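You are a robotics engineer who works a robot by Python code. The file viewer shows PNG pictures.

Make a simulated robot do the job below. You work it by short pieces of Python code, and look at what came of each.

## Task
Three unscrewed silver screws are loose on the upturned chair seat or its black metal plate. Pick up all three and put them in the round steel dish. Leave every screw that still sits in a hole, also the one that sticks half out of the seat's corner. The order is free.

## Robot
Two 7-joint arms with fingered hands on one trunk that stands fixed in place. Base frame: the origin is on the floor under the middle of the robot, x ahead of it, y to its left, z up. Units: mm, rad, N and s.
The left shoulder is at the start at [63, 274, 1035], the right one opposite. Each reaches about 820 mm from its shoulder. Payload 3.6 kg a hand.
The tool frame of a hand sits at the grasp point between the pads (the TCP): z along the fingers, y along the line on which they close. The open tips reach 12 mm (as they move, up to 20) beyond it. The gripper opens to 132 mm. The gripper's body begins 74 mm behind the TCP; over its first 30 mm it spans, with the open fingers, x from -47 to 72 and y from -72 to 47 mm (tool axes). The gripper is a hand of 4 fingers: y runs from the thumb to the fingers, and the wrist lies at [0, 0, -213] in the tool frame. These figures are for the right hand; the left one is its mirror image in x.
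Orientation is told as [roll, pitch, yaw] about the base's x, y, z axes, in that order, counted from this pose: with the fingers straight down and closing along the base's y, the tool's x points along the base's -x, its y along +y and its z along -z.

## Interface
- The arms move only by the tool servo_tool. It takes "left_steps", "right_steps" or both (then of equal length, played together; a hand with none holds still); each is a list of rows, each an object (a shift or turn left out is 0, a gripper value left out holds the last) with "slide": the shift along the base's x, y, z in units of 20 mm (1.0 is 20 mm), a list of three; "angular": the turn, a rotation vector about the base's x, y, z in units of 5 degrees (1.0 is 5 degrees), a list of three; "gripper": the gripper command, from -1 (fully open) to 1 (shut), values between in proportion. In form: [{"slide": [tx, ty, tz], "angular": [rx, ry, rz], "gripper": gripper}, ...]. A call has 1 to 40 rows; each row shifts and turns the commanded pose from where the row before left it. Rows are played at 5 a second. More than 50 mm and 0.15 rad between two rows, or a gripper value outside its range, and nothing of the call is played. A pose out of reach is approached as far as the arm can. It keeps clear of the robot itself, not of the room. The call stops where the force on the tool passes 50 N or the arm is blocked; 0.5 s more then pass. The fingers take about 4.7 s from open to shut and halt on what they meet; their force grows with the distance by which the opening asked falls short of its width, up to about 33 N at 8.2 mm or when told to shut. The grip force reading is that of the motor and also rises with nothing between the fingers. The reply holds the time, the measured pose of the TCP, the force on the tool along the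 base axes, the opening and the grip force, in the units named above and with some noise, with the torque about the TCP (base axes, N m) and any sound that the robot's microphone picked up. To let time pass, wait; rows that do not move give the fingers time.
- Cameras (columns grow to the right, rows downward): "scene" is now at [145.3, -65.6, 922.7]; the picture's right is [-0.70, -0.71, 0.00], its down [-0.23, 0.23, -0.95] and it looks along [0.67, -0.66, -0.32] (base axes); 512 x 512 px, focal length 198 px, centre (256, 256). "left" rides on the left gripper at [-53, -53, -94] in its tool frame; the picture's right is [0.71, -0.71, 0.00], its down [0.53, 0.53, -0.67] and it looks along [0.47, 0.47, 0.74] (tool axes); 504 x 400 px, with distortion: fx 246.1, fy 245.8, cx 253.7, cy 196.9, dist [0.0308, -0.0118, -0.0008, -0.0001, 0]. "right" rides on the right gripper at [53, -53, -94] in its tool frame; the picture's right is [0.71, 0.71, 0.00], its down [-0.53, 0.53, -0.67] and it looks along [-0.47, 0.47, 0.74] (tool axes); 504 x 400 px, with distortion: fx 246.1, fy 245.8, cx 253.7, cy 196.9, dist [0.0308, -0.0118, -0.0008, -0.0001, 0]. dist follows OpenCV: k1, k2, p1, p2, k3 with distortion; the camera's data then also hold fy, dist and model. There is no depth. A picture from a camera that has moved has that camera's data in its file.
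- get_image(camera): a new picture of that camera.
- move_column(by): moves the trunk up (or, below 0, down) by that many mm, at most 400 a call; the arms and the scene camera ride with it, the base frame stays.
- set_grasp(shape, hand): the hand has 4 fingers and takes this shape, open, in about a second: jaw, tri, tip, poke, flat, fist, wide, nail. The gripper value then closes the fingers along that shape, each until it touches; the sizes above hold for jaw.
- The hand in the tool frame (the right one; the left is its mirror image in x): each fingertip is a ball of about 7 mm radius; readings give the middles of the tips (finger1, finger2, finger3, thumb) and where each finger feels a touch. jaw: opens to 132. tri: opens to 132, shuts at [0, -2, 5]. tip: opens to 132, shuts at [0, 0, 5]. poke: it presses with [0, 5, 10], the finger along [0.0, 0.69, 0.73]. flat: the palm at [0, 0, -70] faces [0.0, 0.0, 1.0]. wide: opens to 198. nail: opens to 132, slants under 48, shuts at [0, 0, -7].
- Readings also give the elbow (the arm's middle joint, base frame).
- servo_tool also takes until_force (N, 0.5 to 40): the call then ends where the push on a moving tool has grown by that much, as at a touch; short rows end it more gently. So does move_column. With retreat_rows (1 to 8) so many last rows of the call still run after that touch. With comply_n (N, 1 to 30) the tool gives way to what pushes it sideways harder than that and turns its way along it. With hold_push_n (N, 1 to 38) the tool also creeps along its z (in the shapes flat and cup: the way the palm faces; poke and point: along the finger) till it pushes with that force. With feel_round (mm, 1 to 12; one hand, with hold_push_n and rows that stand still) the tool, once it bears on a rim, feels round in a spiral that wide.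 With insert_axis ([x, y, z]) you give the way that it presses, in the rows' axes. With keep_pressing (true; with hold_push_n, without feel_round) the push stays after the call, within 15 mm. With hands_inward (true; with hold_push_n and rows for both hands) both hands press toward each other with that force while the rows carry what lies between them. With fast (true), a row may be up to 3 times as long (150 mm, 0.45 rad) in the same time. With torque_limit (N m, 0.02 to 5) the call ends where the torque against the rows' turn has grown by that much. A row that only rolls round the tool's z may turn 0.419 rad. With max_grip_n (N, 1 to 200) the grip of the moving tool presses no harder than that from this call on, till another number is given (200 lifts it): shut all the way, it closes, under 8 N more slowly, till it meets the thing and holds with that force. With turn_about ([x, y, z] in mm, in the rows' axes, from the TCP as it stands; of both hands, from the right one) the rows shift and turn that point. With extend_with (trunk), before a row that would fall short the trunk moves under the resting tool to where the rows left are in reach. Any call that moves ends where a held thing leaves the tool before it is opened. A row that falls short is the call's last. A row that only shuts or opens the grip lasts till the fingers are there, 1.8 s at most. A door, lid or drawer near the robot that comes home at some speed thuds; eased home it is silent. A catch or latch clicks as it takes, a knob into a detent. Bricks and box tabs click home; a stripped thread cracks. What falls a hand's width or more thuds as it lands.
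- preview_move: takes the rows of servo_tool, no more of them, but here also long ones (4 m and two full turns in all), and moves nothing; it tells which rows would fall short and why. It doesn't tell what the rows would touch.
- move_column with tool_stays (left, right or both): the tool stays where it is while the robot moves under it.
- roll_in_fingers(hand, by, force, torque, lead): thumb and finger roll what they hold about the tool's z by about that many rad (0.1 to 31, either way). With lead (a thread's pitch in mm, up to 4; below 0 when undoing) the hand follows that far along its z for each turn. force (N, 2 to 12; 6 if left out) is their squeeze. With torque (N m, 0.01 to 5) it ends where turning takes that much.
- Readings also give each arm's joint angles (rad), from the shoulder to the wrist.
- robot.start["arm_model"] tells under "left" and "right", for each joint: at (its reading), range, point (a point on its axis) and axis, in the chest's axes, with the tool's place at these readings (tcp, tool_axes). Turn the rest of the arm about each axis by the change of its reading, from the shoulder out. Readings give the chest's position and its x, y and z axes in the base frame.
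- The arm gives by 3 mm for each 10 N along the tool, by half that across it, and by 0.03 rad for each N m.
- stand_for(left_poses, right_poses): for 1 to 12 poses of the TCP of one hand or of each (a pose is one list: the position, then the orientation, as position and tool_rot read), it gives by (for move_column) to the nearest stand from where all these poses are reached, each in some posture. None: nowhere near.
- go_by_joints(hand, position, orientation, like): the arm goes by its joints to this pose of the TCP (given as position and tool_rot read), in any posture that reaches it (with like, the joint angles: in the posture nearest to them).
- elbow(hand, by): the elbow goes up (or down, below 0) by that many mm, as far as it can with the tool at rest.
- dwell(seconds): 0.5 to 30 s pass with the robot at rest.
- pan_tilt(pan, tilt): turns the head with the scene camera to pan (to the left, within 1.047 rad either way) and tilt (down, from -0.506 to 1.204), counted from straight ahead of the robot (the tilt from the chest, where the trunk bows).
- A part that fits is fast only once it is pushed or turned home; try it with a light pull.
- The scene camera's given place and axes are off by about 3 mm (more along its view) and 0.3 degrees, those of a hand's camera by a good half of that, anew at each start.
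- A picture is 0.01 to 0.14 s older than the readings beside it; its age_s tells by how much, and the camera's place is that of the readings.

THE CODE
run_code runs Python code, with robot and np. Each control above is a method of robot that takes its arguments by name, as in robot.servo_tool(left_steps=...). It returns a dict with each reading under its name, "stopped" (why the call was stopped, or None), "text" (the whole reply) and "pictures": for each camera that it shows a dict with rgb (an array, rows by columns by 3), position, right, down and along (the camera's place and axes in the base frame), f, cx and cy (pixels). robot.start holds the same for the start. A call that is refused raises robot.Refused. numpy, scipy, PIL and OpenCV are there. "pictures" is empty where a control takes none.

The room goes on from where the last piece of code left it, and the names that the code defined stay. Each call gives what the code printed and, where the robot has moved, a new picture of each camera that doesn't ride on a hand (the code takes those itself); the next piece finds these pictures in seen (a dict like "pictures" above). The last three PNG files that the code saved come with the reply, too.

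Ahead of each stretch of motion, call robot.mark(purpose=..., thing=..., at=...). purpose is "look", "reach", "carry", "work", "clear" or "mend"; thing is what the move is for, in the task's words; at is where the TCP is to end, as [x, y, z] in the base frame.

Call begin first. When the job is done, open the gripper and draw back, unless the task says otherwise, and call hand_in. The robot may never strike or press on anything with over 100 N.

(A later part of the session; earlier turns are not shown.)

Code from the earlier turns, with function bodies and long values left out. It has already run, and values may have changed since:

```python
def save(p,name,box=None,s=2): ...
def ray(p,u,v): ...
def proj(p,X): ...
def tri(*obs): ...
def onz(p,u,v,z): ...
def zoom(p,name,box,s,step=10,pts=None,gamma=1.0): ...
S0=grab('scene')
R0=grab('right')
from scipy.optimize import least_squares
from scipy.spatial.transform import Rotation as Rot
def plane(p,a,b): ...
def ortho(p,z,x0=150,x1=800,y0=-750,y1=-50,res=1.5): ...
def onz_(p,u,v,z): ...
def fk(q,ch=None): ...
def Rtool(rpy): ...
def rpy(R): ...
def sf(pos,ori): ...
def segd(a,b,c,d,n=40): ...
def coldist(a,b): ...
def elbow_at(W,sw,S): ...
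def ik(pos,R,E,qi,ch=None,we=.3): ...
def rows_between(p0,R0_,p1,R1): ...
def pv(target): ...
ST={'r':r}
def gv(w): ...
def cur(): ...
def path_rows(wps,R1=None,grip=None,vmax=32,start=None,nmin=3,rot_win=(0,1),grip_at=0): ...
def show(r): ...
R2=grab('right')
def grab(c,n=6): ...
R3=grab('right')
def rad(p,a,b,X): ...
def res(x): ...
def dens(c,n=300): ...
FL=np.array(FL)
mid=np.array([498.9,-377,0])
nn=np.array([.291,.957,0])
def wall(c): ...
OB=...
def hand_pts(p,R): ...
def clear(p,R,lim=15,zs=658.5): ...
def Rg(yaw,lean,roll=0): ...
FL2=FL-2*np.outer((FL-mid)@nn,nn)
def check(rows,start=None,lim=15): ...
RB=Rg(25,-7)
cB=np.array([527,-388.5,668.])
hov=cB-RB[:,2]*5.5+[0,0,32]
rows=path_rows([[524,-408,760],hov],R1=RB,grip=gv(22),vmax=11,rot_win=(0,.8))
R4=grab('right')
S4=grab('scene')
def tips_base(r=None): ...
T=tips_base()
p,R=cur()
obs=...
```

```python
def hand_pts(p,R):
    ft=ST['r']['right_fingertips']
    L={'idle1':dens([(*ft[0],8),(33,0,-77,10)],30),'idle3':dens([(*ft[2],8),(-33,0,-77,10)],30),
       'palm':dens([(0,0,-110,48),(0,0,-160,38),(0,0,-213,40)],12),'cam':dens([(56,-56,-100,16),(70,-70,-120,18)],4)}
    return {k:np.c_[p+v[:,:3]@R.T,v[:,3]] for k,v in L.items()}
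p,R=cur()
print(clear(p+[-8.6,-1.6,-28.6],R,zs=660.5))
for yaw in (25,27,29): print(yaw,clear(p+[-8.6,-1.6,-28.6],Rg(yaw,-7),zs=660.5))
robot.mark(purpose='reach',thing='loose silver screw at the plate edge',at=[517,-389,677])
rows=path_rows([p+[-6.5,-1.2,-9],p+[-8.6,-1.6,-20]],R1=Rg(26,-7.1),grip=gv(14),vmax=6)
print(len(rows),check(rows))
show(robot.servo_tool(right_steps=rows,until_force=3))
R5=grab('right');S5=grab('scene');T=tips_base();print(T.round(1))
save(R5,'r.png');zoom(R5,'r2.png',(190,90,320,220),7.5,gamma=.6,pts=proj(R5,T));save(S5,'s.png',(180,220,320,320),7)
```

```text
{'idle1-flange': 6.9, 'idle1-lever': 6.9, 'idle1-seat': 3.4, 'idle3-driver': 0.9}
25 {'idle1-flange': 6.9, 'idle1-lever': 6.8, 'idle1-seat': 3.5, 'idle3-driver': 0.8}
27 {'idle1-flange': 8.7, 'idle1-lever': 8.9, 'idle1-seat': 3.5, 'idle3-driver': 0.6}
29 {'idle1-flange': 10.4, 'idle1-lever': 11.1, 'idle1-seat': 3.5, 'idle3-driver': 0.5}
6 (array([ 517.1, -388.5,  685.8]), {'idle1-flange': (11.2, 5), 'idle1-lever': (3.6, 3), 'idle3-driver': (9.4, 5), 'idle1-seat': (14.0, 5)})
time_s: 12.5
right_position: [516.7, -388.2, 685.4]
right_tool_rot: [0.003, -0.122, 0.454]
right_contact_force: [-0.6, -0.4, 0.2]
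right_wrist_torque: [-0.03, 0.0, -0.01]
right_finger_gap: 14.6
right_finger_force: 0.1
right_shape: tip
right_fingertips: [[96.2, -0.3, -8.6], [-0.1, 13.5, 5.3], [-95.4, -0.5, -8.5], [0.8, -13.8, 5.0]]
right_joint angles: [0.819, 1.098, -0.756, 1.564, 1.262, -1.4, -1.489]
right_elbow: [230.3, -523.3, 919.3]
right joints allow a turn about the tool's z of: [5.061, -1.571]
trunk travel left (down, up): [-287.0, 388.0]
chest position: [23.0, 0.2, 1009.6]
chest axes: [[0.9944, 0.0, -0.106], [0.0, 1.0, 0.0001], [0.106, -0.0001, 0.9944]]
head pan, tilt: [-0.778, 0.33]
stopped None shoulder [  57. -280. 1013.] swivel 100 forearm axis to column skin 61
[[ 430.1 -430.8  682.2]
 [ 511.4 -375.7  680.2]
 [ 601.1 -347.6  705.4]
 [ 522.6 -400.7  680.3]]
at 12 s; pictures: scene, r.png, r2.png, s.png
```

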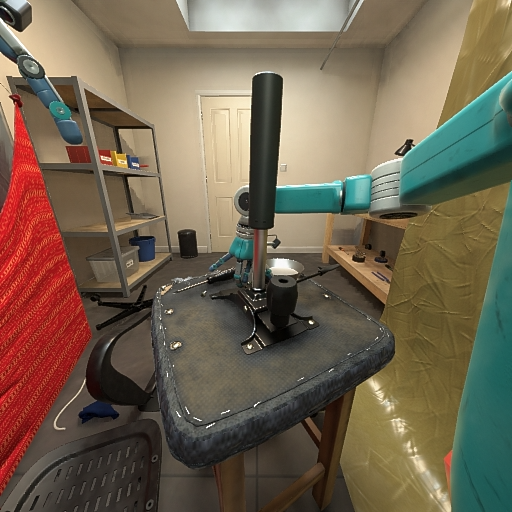

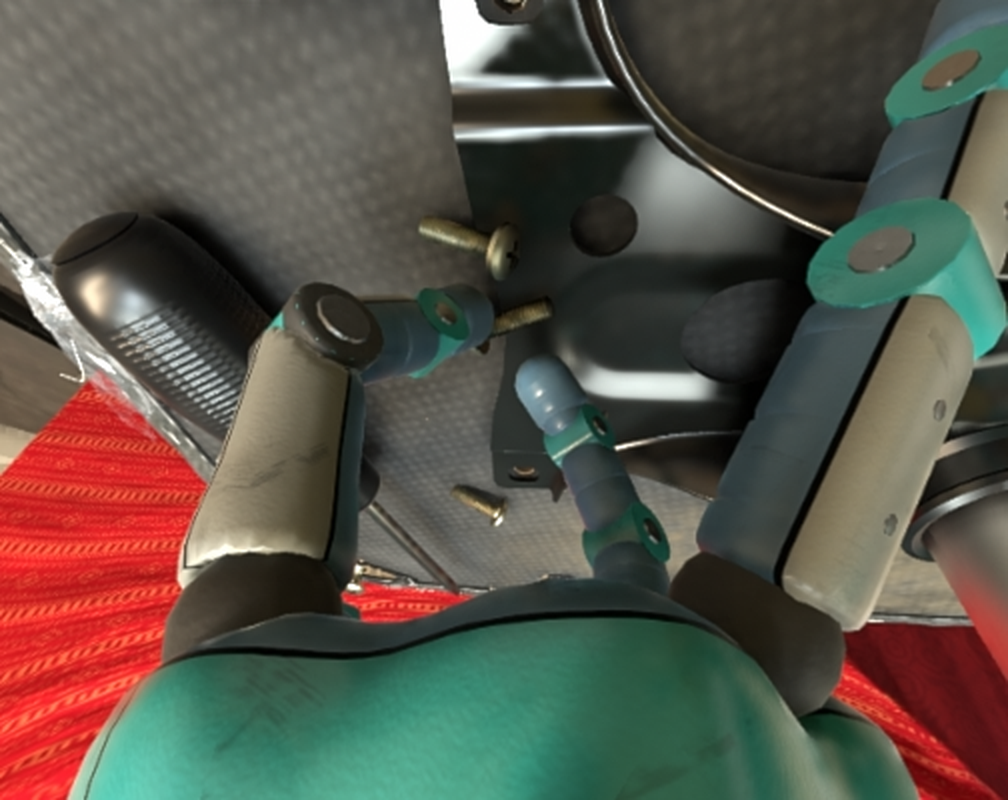

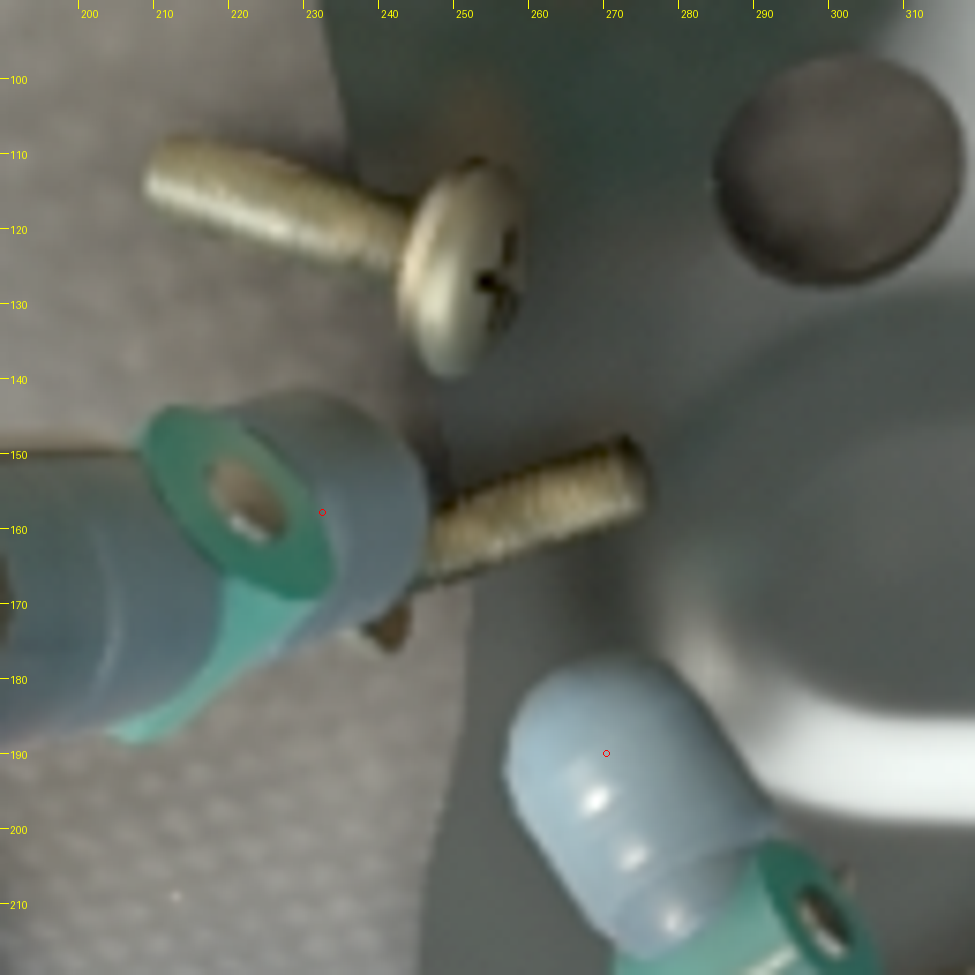

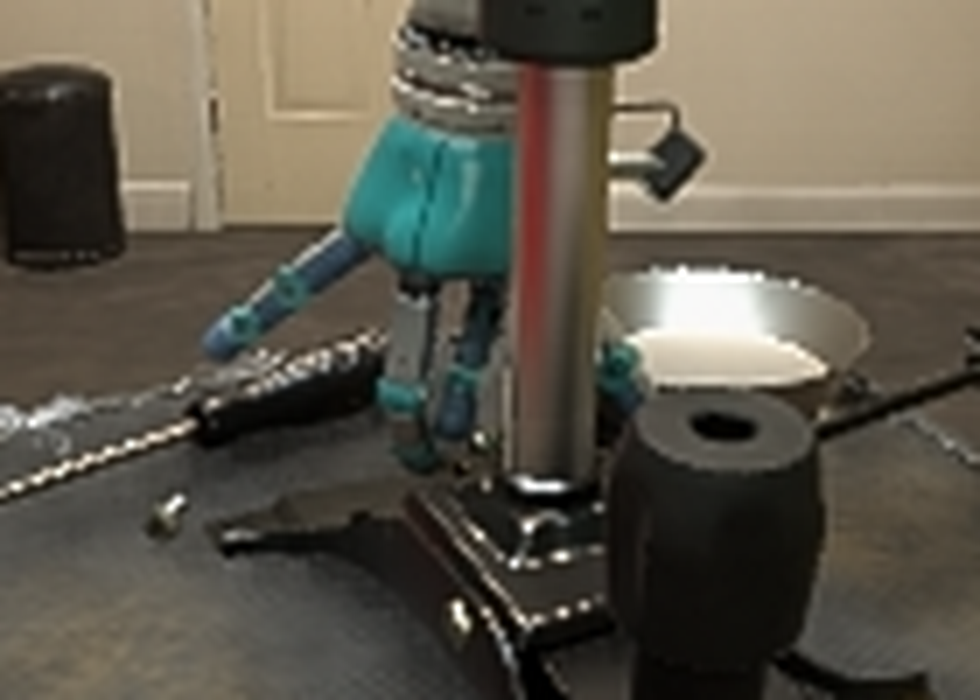

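```python
print('holeR',tri((R4,315.8,84.7),(R5,301.5,112.2)),onz(R5,301.5,112.2,665.5),tri((R0,164.4,147.8),(R5,301.5,112.2)))
print('Ahead',tri((R4,269.3,97.6),(R5,251,125)),onz(R5,251,125,671))
print('Atip',tri((R4,232,88.6),(R5,210.7,112.6)),onz(R5,210.7,112.6,665))
print('Btip',tri((R4,289,125.5),(R5,274,152.7)),onz(R5,274,152.7,668.5),onz(R5,250,162,668.3))
print('tips seen',onz(R5,230.8,157.8,680.3),onz(R5,270.2,190,680.2))
p,R=cur();print('cam in tool',R.T@(R5['position']-p))
print(clear(p+[1,-.8,-8],R,zs=660.5))
```

```text
holeR (array([ 488.7, -408.3,  669. ]), [0.5, 0.5]) [ 488.5 -406.1  665.5] (array([ 488.1, -408. ,  668. ]), [0.5, 0.5])
Ahead (array([ 511.2, -410.3,  671.8]), [0.6, 0.6]) [ 511.1 -409.4  671. ]
Atip (array([ 530.3, -416.9,  662.4]), [0.4, 0.4]) [ 529.  -417.6  665. ]
Btip (array([ 506. , -391.3,  669.7]), [0.6, 0.6]) [ 505.8 -390.   668.5] [ 519.8 -387.4  668.3]
tips seen [ 523.3 -400.9  680.3] [ 511.5 -375.7  680.2]
cam in tool [ 52.95163155 -51.67984876 -92.98955828]
{'idle1-flange': 10.7, 'idle1-lever': 5.2, 'idle1-seat': 5.7, 'idle3-driver': 3.8}
at 12 s; pictures: none, as the robot has not moved
```

```python
rows=[{'slide':[0,0,-d/20]} for d in (1.5,1.5,1.2,1,.8,.7,.7,.7,.7,.7,.7,.7)]
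show(robot.servo_tool(right_steps=rows,until_force=2))
R6=grab('right');T=tips_base();print(T.round(1))
zoom(R6,'r2.png',(190,90,320,220),7.5,gamma=.6,pts=proj(R6,T));save(grab('scene'),'s.png',(180,220,320,320),7)
```

```text
time_s: 14.3
right_position: [518.2, -389.5, 678.3]
right_tool_rot: [0.003, -0.122, 0.454]
right_contact_force: [0.9, -0.2, 0.1]
right_wrist_torque: [-0.02, -0.02, -0.02]
right_finger_gap: 14.6
right_finger_force: 0.1
right_shape: tip
right_fingertips: [[96.2, -0.3, -8.6], [-0.1, 13.5, 5.3], [-95.4, -0.5, -8.5], [0.8, -13.8, 5.0]]
right_touch: [-, [4.1, 12.2, 13.0], -, -]
right_joint angles: [0.812, 1.093, -0.759, 1.555, 1.257, -1.391, -1.494]
right_elbow: [230.4, -524.3, 917.2]
right joints allow a turn about the tool's z of: [5.061, -1.571]
trunk travel left (down, up): [-287.0, 388.0]
chest position: [23.0, 0.2, 1009.6]
chest axes: [[0.9944, 0.0, -0.106], [0.0, 1.0, 0.0001], [0.106, -0.0001, 0.9944]]
head pan, tilt: [-0.778, 0.33]
stopped in row 7 (right hand): the force on the tool changed by as much as was asked; the commanded pose now lies on the row's line, as far along as the tool got
stopped stopped in row 7 (right hand): the force on the tool changed by as much as was asked; the commanded pose now lies on the row's line, as far along as the tool got shoulder [  57. -281. 1013.] swivel 100 forearm axis to column skin 61
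[[ 431.6 -432.1  675.1]
 [ 512.9 -377.   673.1]
 [ 602.6 -348.9  698.3]
 [ 524.1 -402.   673.2]]
at 14 s; pictures: scene, r2.png, s.png
```

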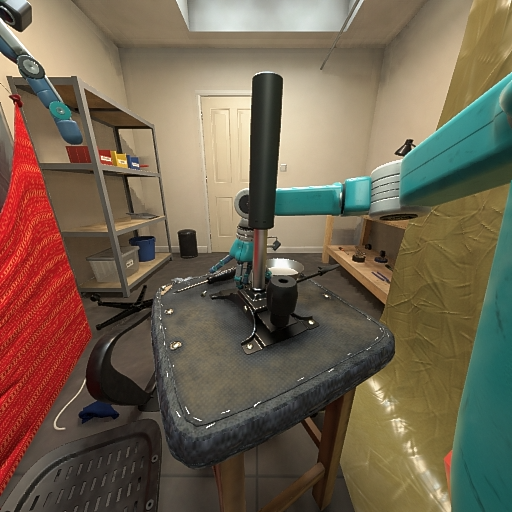

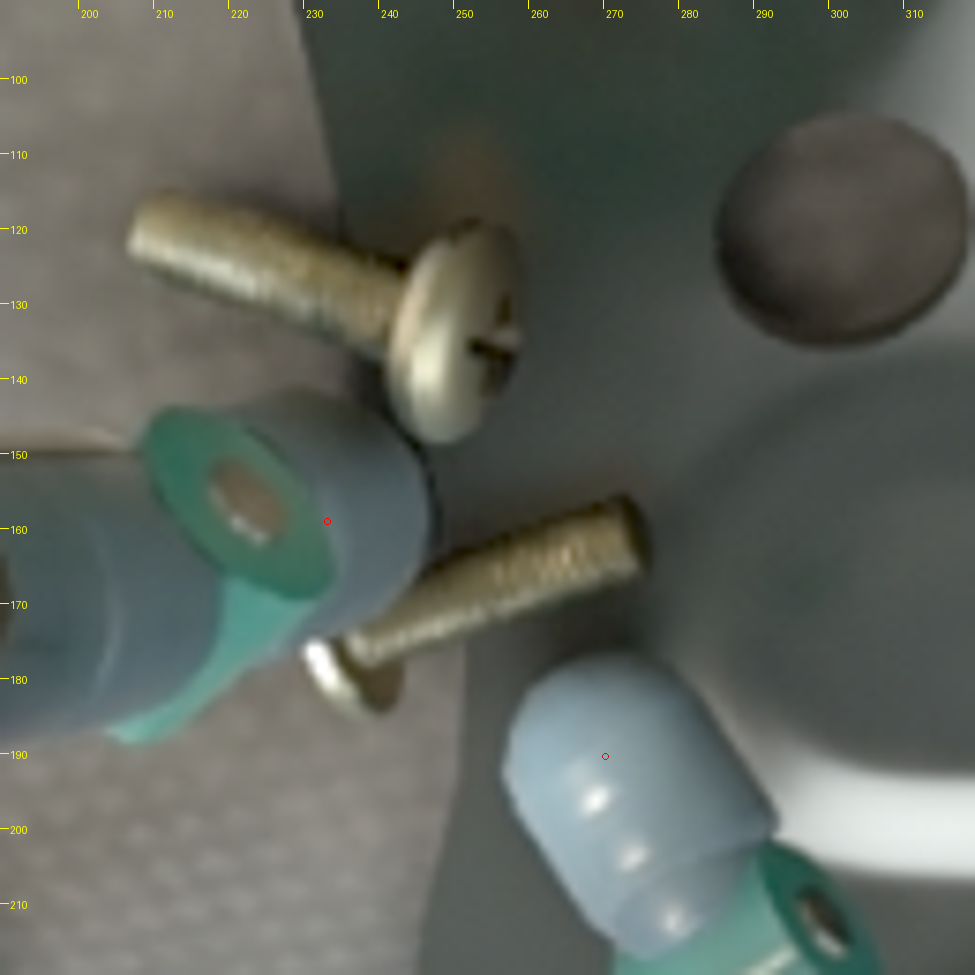

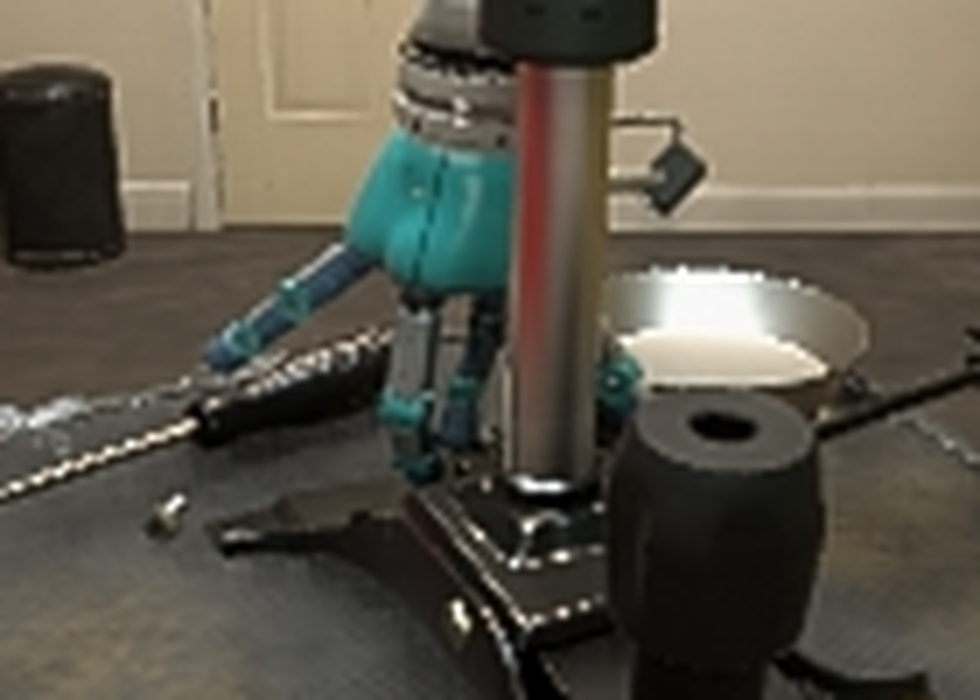

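```python
show(robot.servo_tool(right_steps=[{'gripper':1},{'gripper':1},{'gripper':1}],max_grip_n=5))
R7=grab('right');T=tips_base();print(T.round(1))
zoom(R7,'r2.png',(190,90,320,220),7.5,gamma=.6,pts=proj(R7,T))
```

```text
time_s: 15.8
right_position: [517.6, -388.6, 679.9]
right_tool_rot: [0.002, -0.124, 0.454]
right_contact_force: [0.8, -0.4, 4.4]
right_mean force: [-0.11, 0.14, 2.06]
right_wrist_torque: [-0.04, 0.02, -0.02]
right_finger_gap: 0.0
right_finger_force: 4.8
right_shape: tip
right_fingertips: [[89.7, -0.3, -4.2], [0.0, 3.2, 3.5], [-88.9, 0.4, -4.0], [-0.5, -3.9, 4.1]]
right_touch: [-, -, -, [-0.5, -1.9, 8.1]]
right_joint angles: [0.813, 1.093, -0.759, 1.557, 1.257, -1.391, -1.492]
right_elbow: [231.8, -522.8, 914.0]
right joints allow a turn about the tool's z of: [5.061, -1.571]
trunk travel left (down, up): [-287.0, 388.0]
chest position: [22.7, 0.4, 1009.7]
chest axes: [[0.9944, 0.0, -0.1056], [0.0, 1.0, -0.0001], [0.1056, 0.0001, 0.9944]]
head pan, tilt: [-0.778, 0.33]
stopped None shoulder [  57. -280. 1014.] swivel 100 forearm axis to column skin 60
[[ 437.3 -428.1  673. ]
 [ 516.6 -385.5  676.4]
 [ 596.3 -349.8  694.9]
 [ 520.2 -391.7  675.9]]
at 16 s; pictures: scene, r2.png
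```

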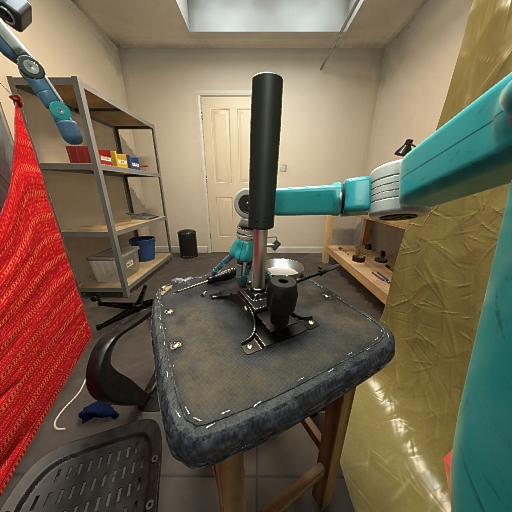

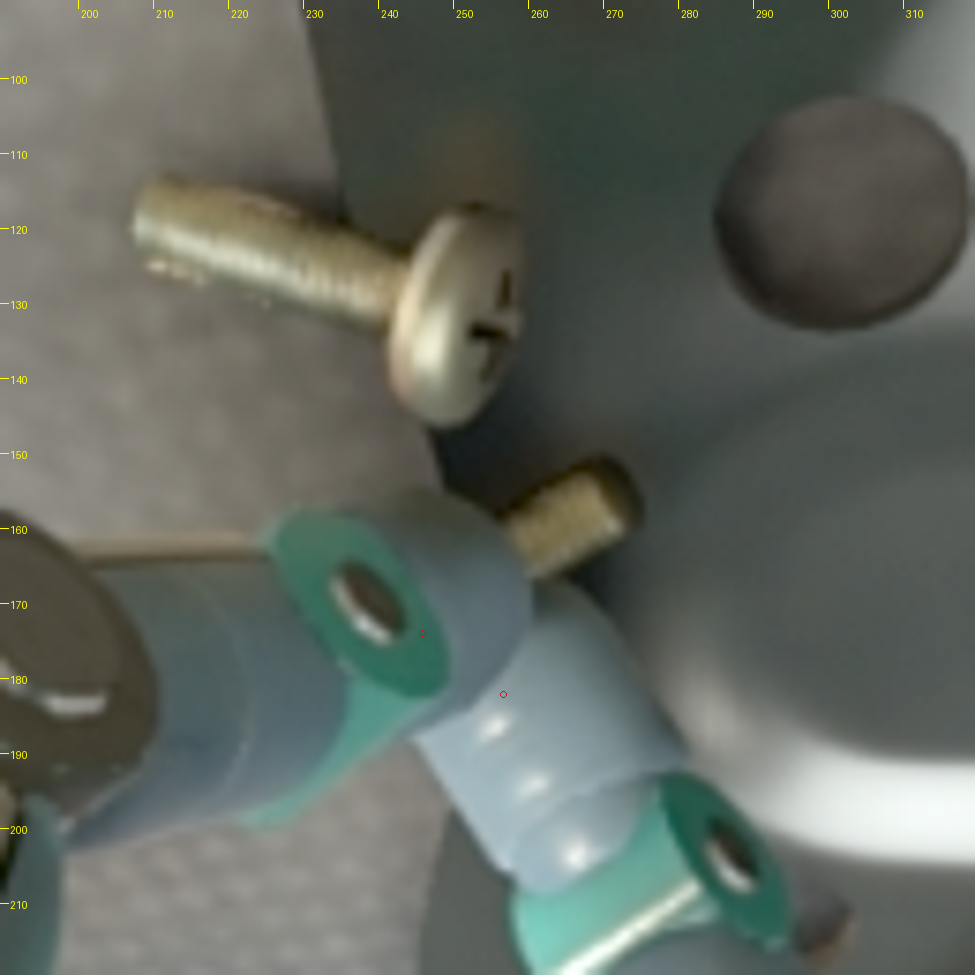

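```python
robot.mark(purpose='mend',thing='loose silver screw at the plate edge',at=[518,-389,691])
show(robot.servo_tool(right_steps=[{'slide':[0,0,d/20]} for d in (3,5,3)]))
R8=grab('right');T=tips_base();print(T.round(1))
zoom(R8,'r2.png',(190,90,320,220),7.5,gamma=.6,pts=proj(R8,T))
```

```text
time_s: 16.9
right_position: [517.2, -388.1, 689.5]
right_tool_rot: [0.003, -0.122, 0.454]
right_contact_force: [0.4, 1.2, 0.9]
right_wrist_torque: [-0.03, 0.0, -0.02]
right_finger_gap: 0.0
right_finger_force: 3.5
right_shape: tip
right_fingertips: [[78.6, 0.0, 2.5], [-0.3, 4.3, 4.4], [-82.4, -0.4, 1.1], [-0.4, -4.8, 5.1]]
right_joint angles: [0.826, 1.103, -0.75, 1.567, 1.271, -1.412, -1.489]
right_elbow: [232.7, -526.3, 922.0]
right joints allow a turn about the tool's z of: [4.887, -1.571]
trunk travel left (down, up): [-287.0, 388.0]
chest position: [23.0, 0.2, 1009.6]
chest axes: [[0.9944, 0.0, -0.106], [0.0, 1.0, 0.0001], [0.106, -0.0001, 0.9944]]
head pan, tilt: [-0.778, 0.33]
stopped None shoulder [  58. -280. 1014.] swivel 100 forearm axis to column skin 62
[[ 447.4 -422.2  677.5]
 [ 516.1 -383.9  685.2]
 [ 591.  -352.5  698.4]
 [ 520.2 -392.   684.5]]
at 17 s; pictures: scene, r2.png
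```

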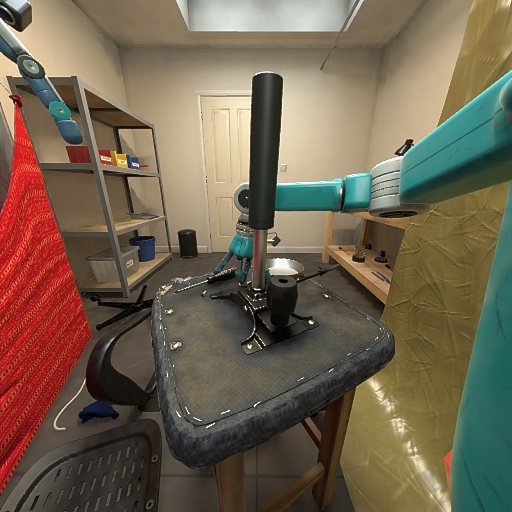

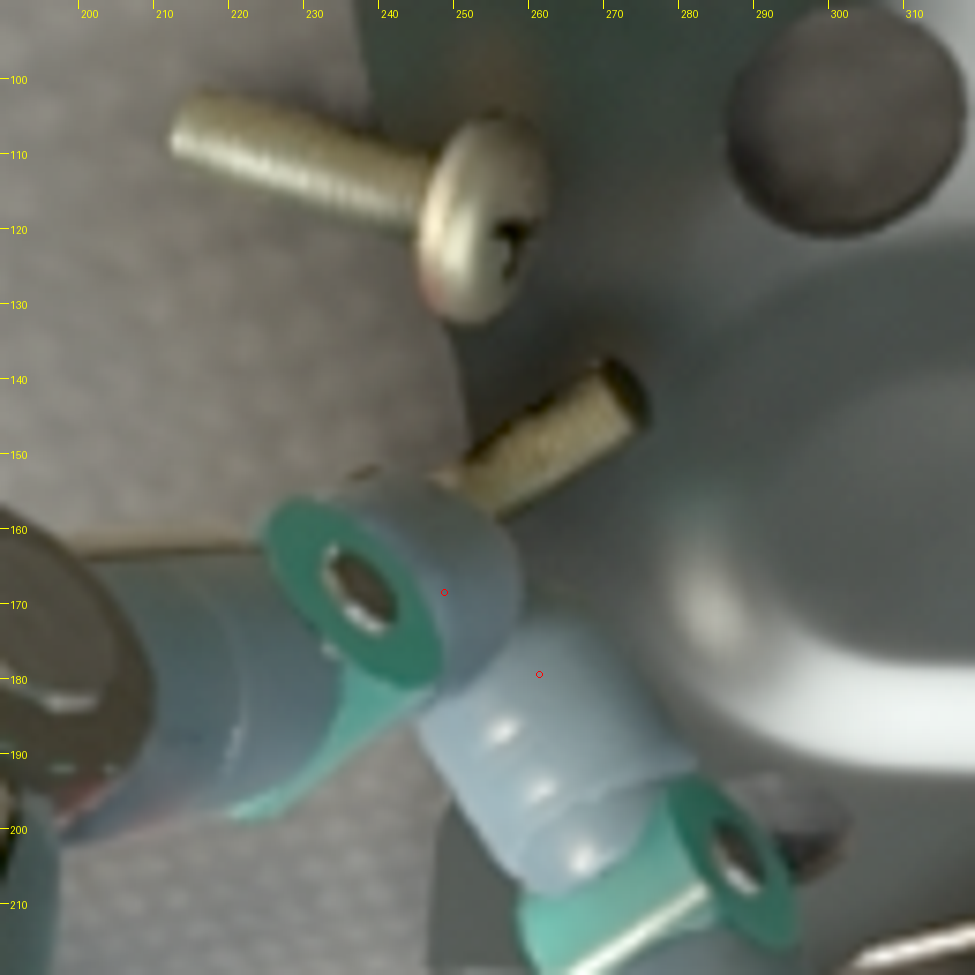

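```python
show(robot.servo_tool(right_steps=[{'gripper':gv(21)}],max_grip_n=200))
R9=grab('right');T=tips_base();print(T.round(1))
zoom(R9,'r2.png',(190,90,320,220),7.5,gamma=.6,pts=proj(R9,T));save(R9,'r.png')
p,R=cur();print('cam in tool',R.T@(R9['position']-p))
```

```text
time_s: 18.2
right_position: [517.4, -388.3, 689.5]
right_tool_rot: [0.003, -0.122, 0.454]
right_contact_force: [0.6, 0.5, 0.0]
right_mean force: [-0.03, 0.16, 0.06]
right_wrist_torque: [-0.02, 0.0, 0.0]
right_finger_gap: 22.0
right_finger_force: 0.0
right_shape: tip
right_fingertips: [[91.9, 0.1, -6.2], [0.2, 17.4, 5.2], [-91.0, -0.4, -4.6], [0.0, -17.8, 4.8]]
right_joint angles: [0.826, 1.103, -0.75, 1.567, 1.269, -1.412, -1.489]
right_elbow: [232.7, -526.3, 922.0]
right joints allow a turn about the tool's z of: [4.887, -1.571]
trunk travel left (down, up): [-287.0, 388.0]
chest position: [23.0, 0.2, 1009.6]
chest axes: [[0.9944, 0.0, -0.106], [0.0, 1.0, 0.0001], [0.106, -0.0001, 0.9944]]
head pan, tilt: [-0.778, 0.33]
stopped None shoulder [  58. -280. 1014.] swivel 100 forearm axis to column skin 62
[[ 434.7 -428.6  684.5]
 [ 510.1 -372.5  684.4]
 [ 598.3 -349.3  705.1]
 [ 525.7 -404.   684.7]]
cam in tool [ 52.21260109 -53.63524104 -95.92729125]
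at 18 s; pictures: scene, r2.png, r.png
```

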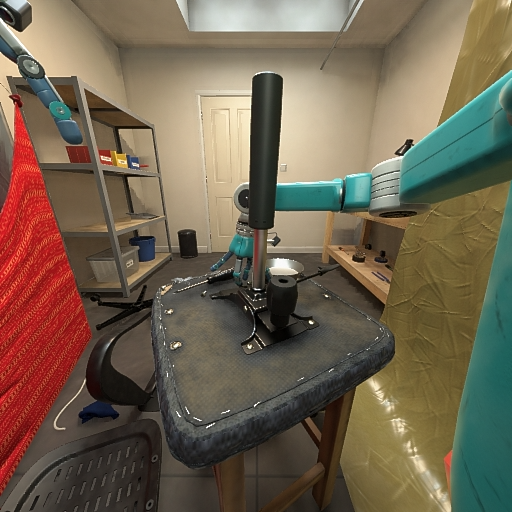

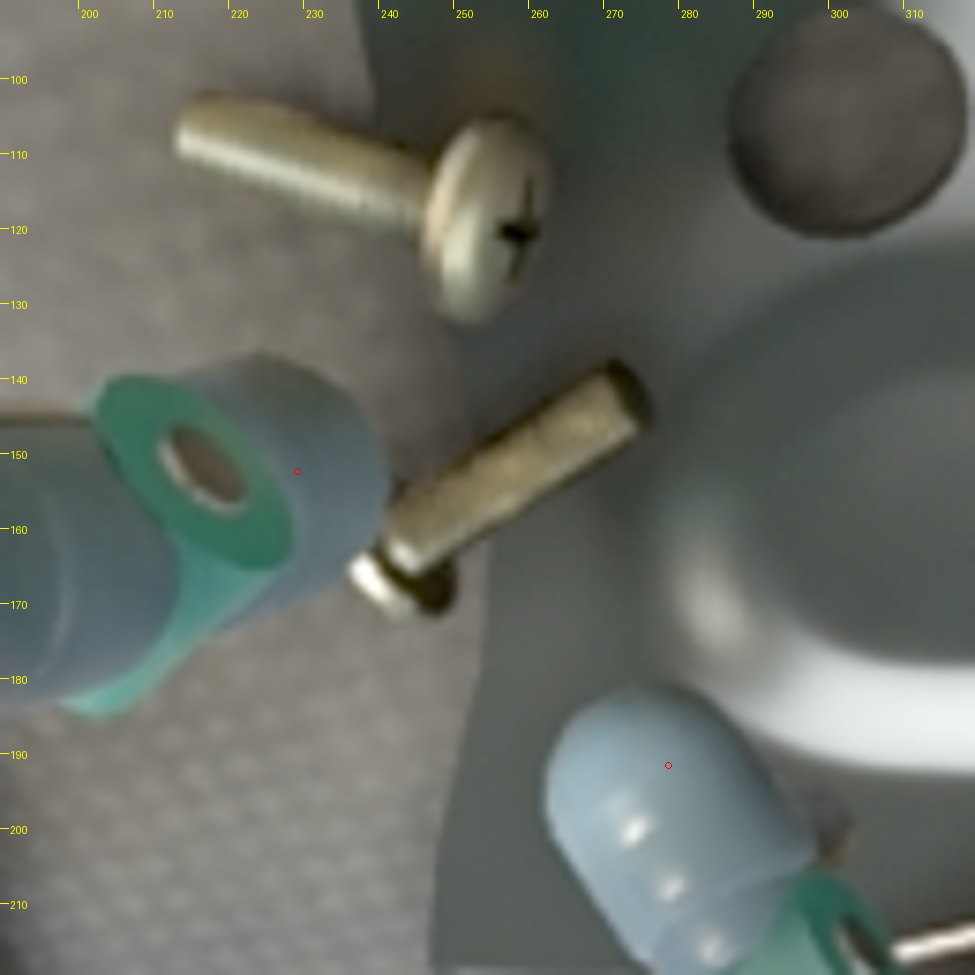

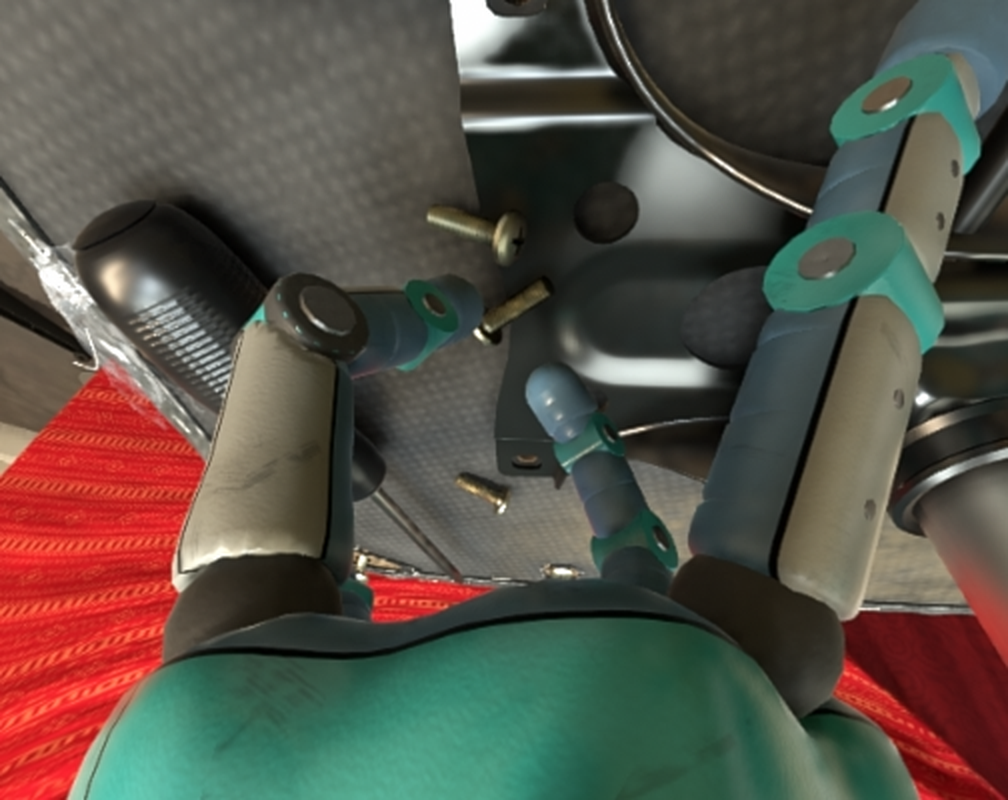

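```python
# bundle: camera translations free (prior 1 mm), common points
views={'R0':R0,'R2':R2,'R4':R4,'R5':R5,'R6':R6,'R9':R9}
O={'holeR':{'R0':(164.4,147.8),'R2':(312.6,119),'R4':(315.8,84.7),'R5':(301.5,112.2),'R6':(302,120.4),'R9':(302.8,105.7)},
'holeL':{'R0':(187,173.7),'R2':(331.7,167.7),'R4':(303.6,181.6)},
'Ahead':{'R0':(155.6,155.8),'R2':(292.5,134.6),'R4':(269.3,97.6),'R5':(251,125),'R6':(250.2,133.6),'R9':(254.2,118.8)},
'Atip':{'R0':(147.3,157.3),'R2':(273.2,137.7),'R4':(232,88.6),'R5':(210.7,112.6),'R6':(208.7,120),'R9':(214.6,106.8)},
'Btip0':{'R0':(166.8,159.8),'R2':(308.2,142.3),'R4':(289,125.5),'R5':(274,152.7),'R6':(274,160.6)},
'Bhead0':{'R0':(162,167.4),'R2':(294,157),'R4':(254.3,139.6)},
'Chead':{'R2':(323.4,212.8),'R4':(262.5,233.3),'R5':(249.8,255.5),'R9':(251.2,249.7)},
'Ctip':{'R0':(185,199.7),'R2':(306,211),'R4':(241,224),'R5':(227,245.5),'R9':(229.5,240)},
'tabL':{'R2':(324.3,195.7),'R5':(261.5,236.3),'R9':(263,230.6)},
}
vn=list(views);pn=list(O)
X0=np.array([tri(*[(views[v],*uv) for v,uv in O[k].items()])[0] for k in pn])
def shifted(p,d): q=dict(p);q['position']=p['position']+d;return q
def res(x):
    D=x[:3*len(vn)].reshape(-1,3);X=x[3*len(vn):].reshape(-1,3);o=list(D.ravel()/1.0)
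    for k,Xk in zip(pn,X):
        for v,uv in O[k].items(): o+=list((proj(shifted(views[v],D[vn.index(v)]),Xk)[0]-uv)/.5)
    o+=[(X[0,2]-X[1,2])/.2]
    return o
f=least_squares(res,np.r_[np.zeros(3*len(vn)),X0.ravel()])
D=f.x[:3*len(vn)].reshape(-1,3);XM=dict(zip(pn,f.x[3*len(vn):].reshape(-1,3)))
print(D.round(1),np.abs(f.fun).max());print({k:v.round(1) for k,v in XM.items()})
Q9=shifted(R9,D[5]);Q6=shifted(R6,D[4]);Q4=shifted(R4,D[2]);Q5=shifted(R5,D[3])
CAM=np.array([53,-53,-94.])
for nm,Q,ft in (('6',Q6,[[-0.1,13.5,5.3],[0.8,-13.8,5]]),('9',Q9,[[.2,17.4,5.2],[0,-17.8,4.8]])):
    tcp=Q['position']-R@CAM;tt=np.array([tcp+R@np.array(t) for t in ft]);print(nm,tcp.round(1),tt.round(1),proj(Q,tt).round(1))
for z in (667,668,669): print(z,'Bhead',onz(Q9,240.8,162,z),'tip',onz(Q9,273,142.3,z+1))
zp=XM['holeR'][2]
print('edge',[onz(Q4,u,v,zp)[:2] for u,v in ((255,80),(264,110),(266.5,125),(268.5,147),(266,167),(260,190))])
```

```text
[[-0.3  0.7 -0.2]
 [-0.3  0.8 -0.1]
 [ 0.1 -0.7  0.7]
 [ 0.8 -1.4  0.2]
 [-0.2  0.8  0.2]
 [-0.1 -0.1 -0.9]] 1.4492333890132305
{'holeR': array([ 489.3, -407.7,  665.9]), 'holeL': array([ 508.3, -344.8,  665.9]), 'Ahead': array([ 512.1, -410.6,  670.7]), 'Atip': array([ 530.5, -418.5,  663.7]), 'Btip0': array([ 506.8, -390.9,  667.8]), 'Bhead0': array([ 528.7, -387.9,  667.9]), 'Chead': array([ 557.7, -288.2,  663.7]), 'Ctip': array([ 571.3, -306.8,  663.7]), 'tabL': array([ 539.7, -311.2,  661.9])}
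6 [ 517.1 -389.3  679.4] [[ 511.8 -376.8  674.2]
 [ 523.  -401.7  674.3]] [[271.6 190.5]
 [234.3 158.9]]
9 [ 518.1 -388.7  690.6] [[ 510.8 -372.9  685.5]
 [ 526.4 -404.5  685.8]] [[277.  194. ]
 [226.8 154.8]]
667 Bhead [ 529.3 -385.2  667. ] tip [ 507.7 -393.6  668. ]
668 Bhead [ 528.9 -385.9  668. ] tip [ 507.4 -394.3  669. ]
669 Bhead [ 528.5 -386.6  669. ] tip [ 507.2 -394.9  670. ]
edge [array([ 517. , -419.3]), array([ 517.7, -403. ]), array([ 519.3, -393.9]), array([ 522.8, -379.2]), array([ 529.3, -364.4]), array([ 540.3, -344.8])]
at 18 s; pictures: none, as the robot has not moved
```

```python
def Rg(yaw,lean,roll=0): return Rtool(np.radians([roll,lean,yaw]))
for yaw in (21,23,25):
    Rn=Rg(yaw,-7,8);print(yaw,clear(np.array([528.6,-385.9,671.6])-Rn[:,2]*5,Rn,zs=660.5))
p,R=cur()
cnow=np.array([519.5,-389.2,685.6]);ctar=np.array([528.6,-385.9,676.])
Rn=Rg(23.5,-7,8)
d=(ctar-Rn[:,2]*5)-(cnow-R[:,2]*5)
robot.mark(purpose='mend',thing='loose silver screw at the plate edge',at=[528,-386,676])
rows=path_rows([p+d*[.8,.8,.35],p+d],R1=Rn,vmax=4,rot_win=(0,.8))
print(d,len(rows),check(rows))
show(robot.servo_tool(right_steps=rows,until_force=3))
R10=grab('right');T=tips_base();print(T.round(1))
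zoom(R10,'r2.png',(200,90,330,220),7.5,gamma=.6)
```

```text
21 {'idle1-flange': -0.0, 'idle1-lever': 12.8, 'idle1-seat': 2.9, 'idle3-driver': 3.4}
23 {'idle1-flange': 1.9, 'idle1-lever': 14.7, 'idle1-seat': 2.9, 'idle3-driver': 2.6}
25 {'idle1-flange': 3.7, 'idle1-seat': 2.9, 'idle3-driver': 1.7}
[ 9.36437366  2.7015778  -9.64837999] 6 (array([ 526.8, -385.6,  679.9]), {'idle1-flange': (3.1, 5), 'idle1-lever': (4.2, 0), 'idle3-driver': (4.3, 5), 'idle1-seat': (8.3, 5)})
time_s: 19.9
right_position: [528.2, -386.6, 681.0]
right_tool_rot: [0.132, -0.117, 0.41]
right_contact_force: [0.2, -0.2, 0.1]
right_wrist_torque: [0.0, 0.0, -0.02]
right_finger_gap: 22.0
right_finger_force: 0.1
right_shape: tip
right_fingertips: [[91.9, 0.1, -6.2], [0.2, 17.4, 5.2], [-94.4, -0.1, -8.2], [0.0, -17.8, 4.8]]
right_joint angles: [0.834, 1.051, -0.723, 1.412, 1.379, -1.41, -1.587]
right_elbow: [242.1, -517.2, 913.9]
right joints allow a turn about the tool's z of: [5.061, -1.396]
trunk travel left (down, up): [-287.0, 388.0]
chest position: [22.9, 0.2, 1009.6]
chest axes: [[0.9944, 0.0, -0.1059], [0.0, 1.0, 0.0001], [0.1059, -0.0001, 0.9944]]
head pan, tilt: [-0.778, 0.33]
stopped None shoulder [  58. -280. 1014.] swivel 102 forearm axis to column skin 82
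[[ 444.1 -423.9  676.4]
 [ 521.2 -370.1  678.1]
 [ 613.8 -350.7  700.1]
 [ 535.7 -401.9  673.9]]
at 20 s; pictures: scene, r2.png
```

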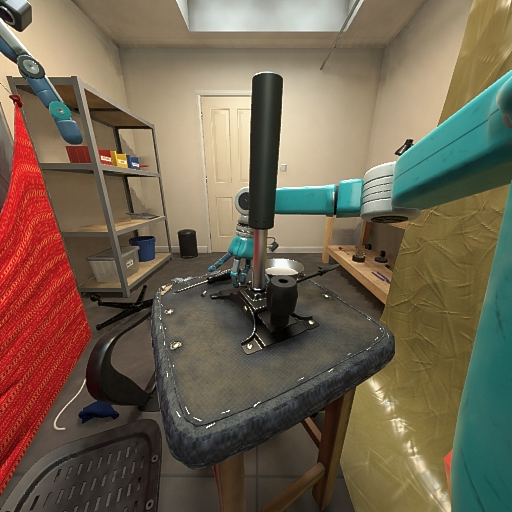

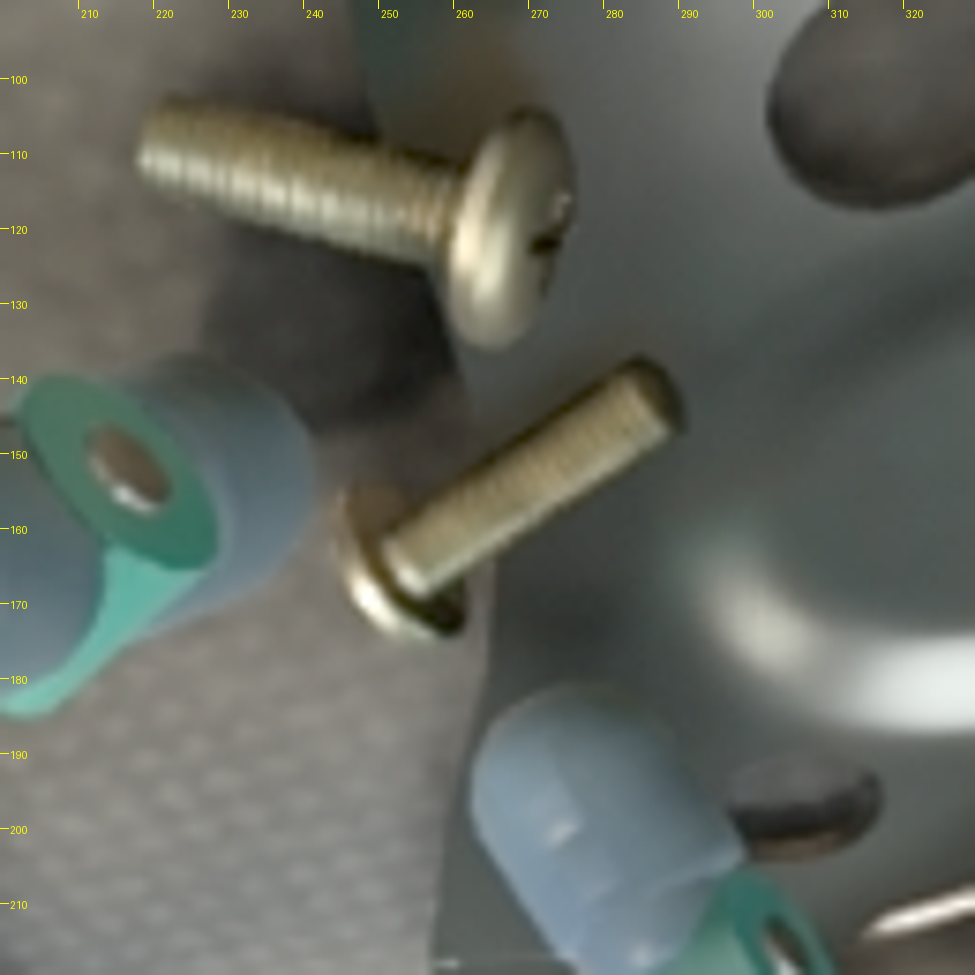

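```python
def anchor(pic,pts,sig=1.5):
    def res(d):
        o=list(d/sig)
        for X,uv in pts: o+=list((proj(shifted(pic,d),X)[0]-uv)/.5)
        return o
    f=least_squares(res,np.zeros(3));print('anchor shift',f.x.round(1),'max res',np.abs(f.fun[3:]).max().round(1))
    return shifted(pic,f.x)
CAME=np.array([53,-53,-94.])+np.array([.71,.71,0])*1.0+np.array([-.53,.53,-.67])*.35   # seen fingertip offset
def tips_seen(Q):
    p,R=cur();tcp=Q['position']-R@CAME
    return np.array([tcp+R@np.array(t) for t in ST['r']['right_fingertips']])
XM['Bhead']=np.array([529,-385.7,667.7]);XM['Btip']=np.array([507.7,-393.6,668])
Q=anchor(R10,[(XM['Ahead'],(267.3,120)),(XM['Atip'],(219.5,109)),(XM['Bhead'],(252.5,164.5)),(XM['Btip'],(287,142.5)),(XM['holeL'],(306,197))])
T=tips_seen(Q);print(T.round(1),proj(Q,T).round(1),((T[1]+T[3])/2).round(1),onz(Q,252.5,164.5,667.7))
e=XM['Bhead']+[-.3,-.1,0]-(T[1]+T[3])/2;print(e)
if np.abs(e[:2]).max()<2:
    ds=(1.2,1,.8,.7,.6,.6,.6,.6,.6)
    rows=[{'slide':[e[0]/40*(i<2),e[1]/40*(i<2),-d/20]} for i,d in enumerate(ds)]
    show(robot.servo_tool(right_steps=rows,until_force=2))
    R11=grab('right');print(tips_base().round(1))
    zoom(R11,'r2.png',(200,90,330,220),7.5,gamma=.6)
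```

```text
anchor shift [-0.4  0.8  0.9] max res 2.2
[[ 444.1 -424.4  675.6]
 [ 521.1 -370.6  677.4]
 [ 613.7 -351.2  699.3]
 [ 535.7 -402.4  673.2]] [[478.4  15. ]
 [275.5 192.5]
 [148.3 270.2]
 [225.  153.2]] [ 528.4 -386.5  675.3] [ 528.4 -385.7  667.7]
[ 0.28230722  0.68467516 -7.58821632]
time_s: 22.1
right_position: [528.7, -386.9, 676.7]
right_tool_rot: [0.134, -0.12, 0.411]
right_contact_force: [-0.2, 1.1, 1.9]
right_wrist_torque: [0.05, 0.0, -0.01]
right_finger_gap: 22.5
right_finger_force: 0.0
right_shape: tip
right_fingertips: [[91.9, 0.1, -6.2], [0.5, 18.8, 5.0], [-94.4, -0.1, -8.2], [0.0, -17.8, 4.8]]
right_touch: [-, [4.1, 15.8, 13.6], -, -]
right_joint angles: [0.827, 1.045, -0.724, 1.408, 1.375, -1.403, -1.588]
right_elbow: [243.9, -512.1, 911.8]
right joints allow a turn about the tool's z of: [5.061, -1.396]
trunk travel left (down, up): [-288.0, 388.0]
chest position: [22.9, 0.3, 1009.7]
chest axes: [[0.9944, 0.0, -0.1059], [0.0, 1.0, 0.0], [0.1059, 0.0, 0.9944]]
head pan, tilt: [-0.778, 0.33]
stopped in row 8 (right hand): the force on the tool changed by as much as was asked; the commanded pose now lies on the row's line, as far along as the tool got
stopped stopped in row 8 (right hand): the force on the tool changed by as much as was asked; the commanded pose now lies on the row's line, as far along as the tool got shoulder [  57. -280. 1014.] swivel 102 forearm axis to column skin 81
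[[ 444.7 -424.3  671.8]
 [ 520.8 -369.3  674.2]
 [ 614.2 -350.9  696.1]
 [ 536.3 -402.1  669.6]]
at 22 s; pictures: scene, r2.png
```

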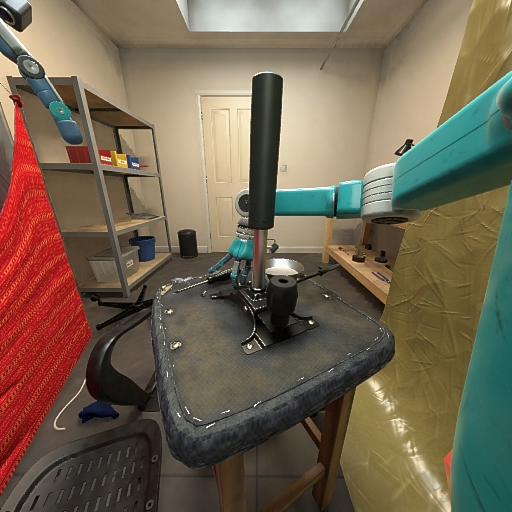

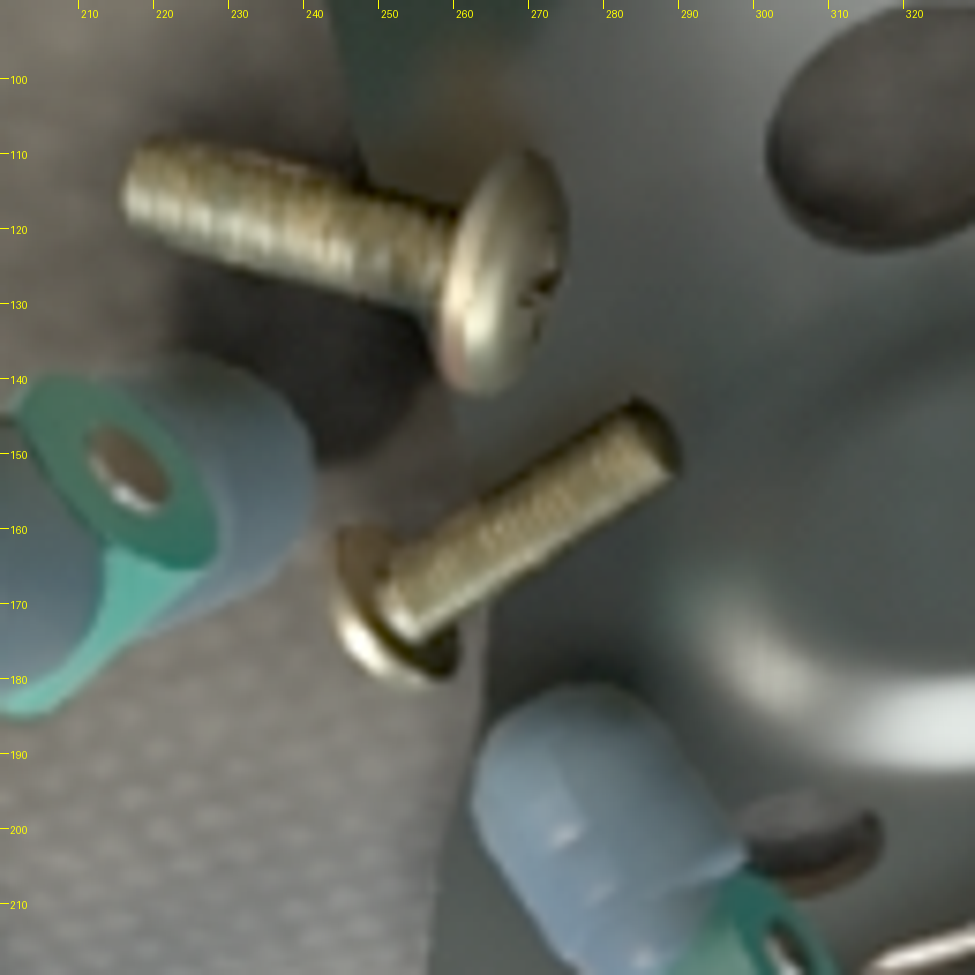

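```python
show(robot.servo_tool(right_steps=[{'gripper':gv(7)},{'gripper':gv(7)}],max_grip_n=5))
R12=grab('right');print(tips_base().round(1))
zoom(R12,'r2.png',(200,90,330,220),7.5,gamma=.6)
```

```text
time_s: 23.6
right_position: [528.7, -387.3, 676.6]
right_tool_rot: [0.136, -0.118, 0.409]
right_contact_force: [0.8, -0.8, 1.5]
right_mean force: [0.14, 0.29, 1.54]
right_wrist_torque: [0.01, -0.03, 0.0]
right_finger_gap: 10.2
right_finger_force: 3.5
right_shape: tip
right_fingertips: [[88.5, 0.3, -2.9], [0.3, 9.7, 4.4], [-86.5, -0.5, -2.1], [1.1, -7.1, 4.0]]
right_touch: [[73.5, 4.2, -14.1], [1.1, 5.1, 7.0], -, [1.8, -2.2, 5.0]]
right_joint angles: [0.829, 1.047, -0.724, 1.408, 1.374, -1.403, -1.588]
right_elbow: [243.9, -512.1, 911.8]
right joints allow a turn about the tool's z of: [5.061, -1.396]
trunk travel left (down, up): [-288.0, 388.0]
chest position: [22.9, 0.2, 1009.6]
chest axes: [[0.9944, 0.0, -0.1059], [0.0, 1.0, 0.0001], [0.1059, -0.0001, 0.9944]]
head pan, tilt: [-0.778, 0.33]
stopped None shoulder [  57. -280. 1014.] swivel 102 forearm axis to column skin 81
[[ 447.8 -422.5  669.1]
 [ 524.7 -377.9  673.5]
 [ 607.6 -353.9  688.8]
 [ 530.8 -393.5  671.6]]
at 24 s; pictures: scene, r2.png
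```

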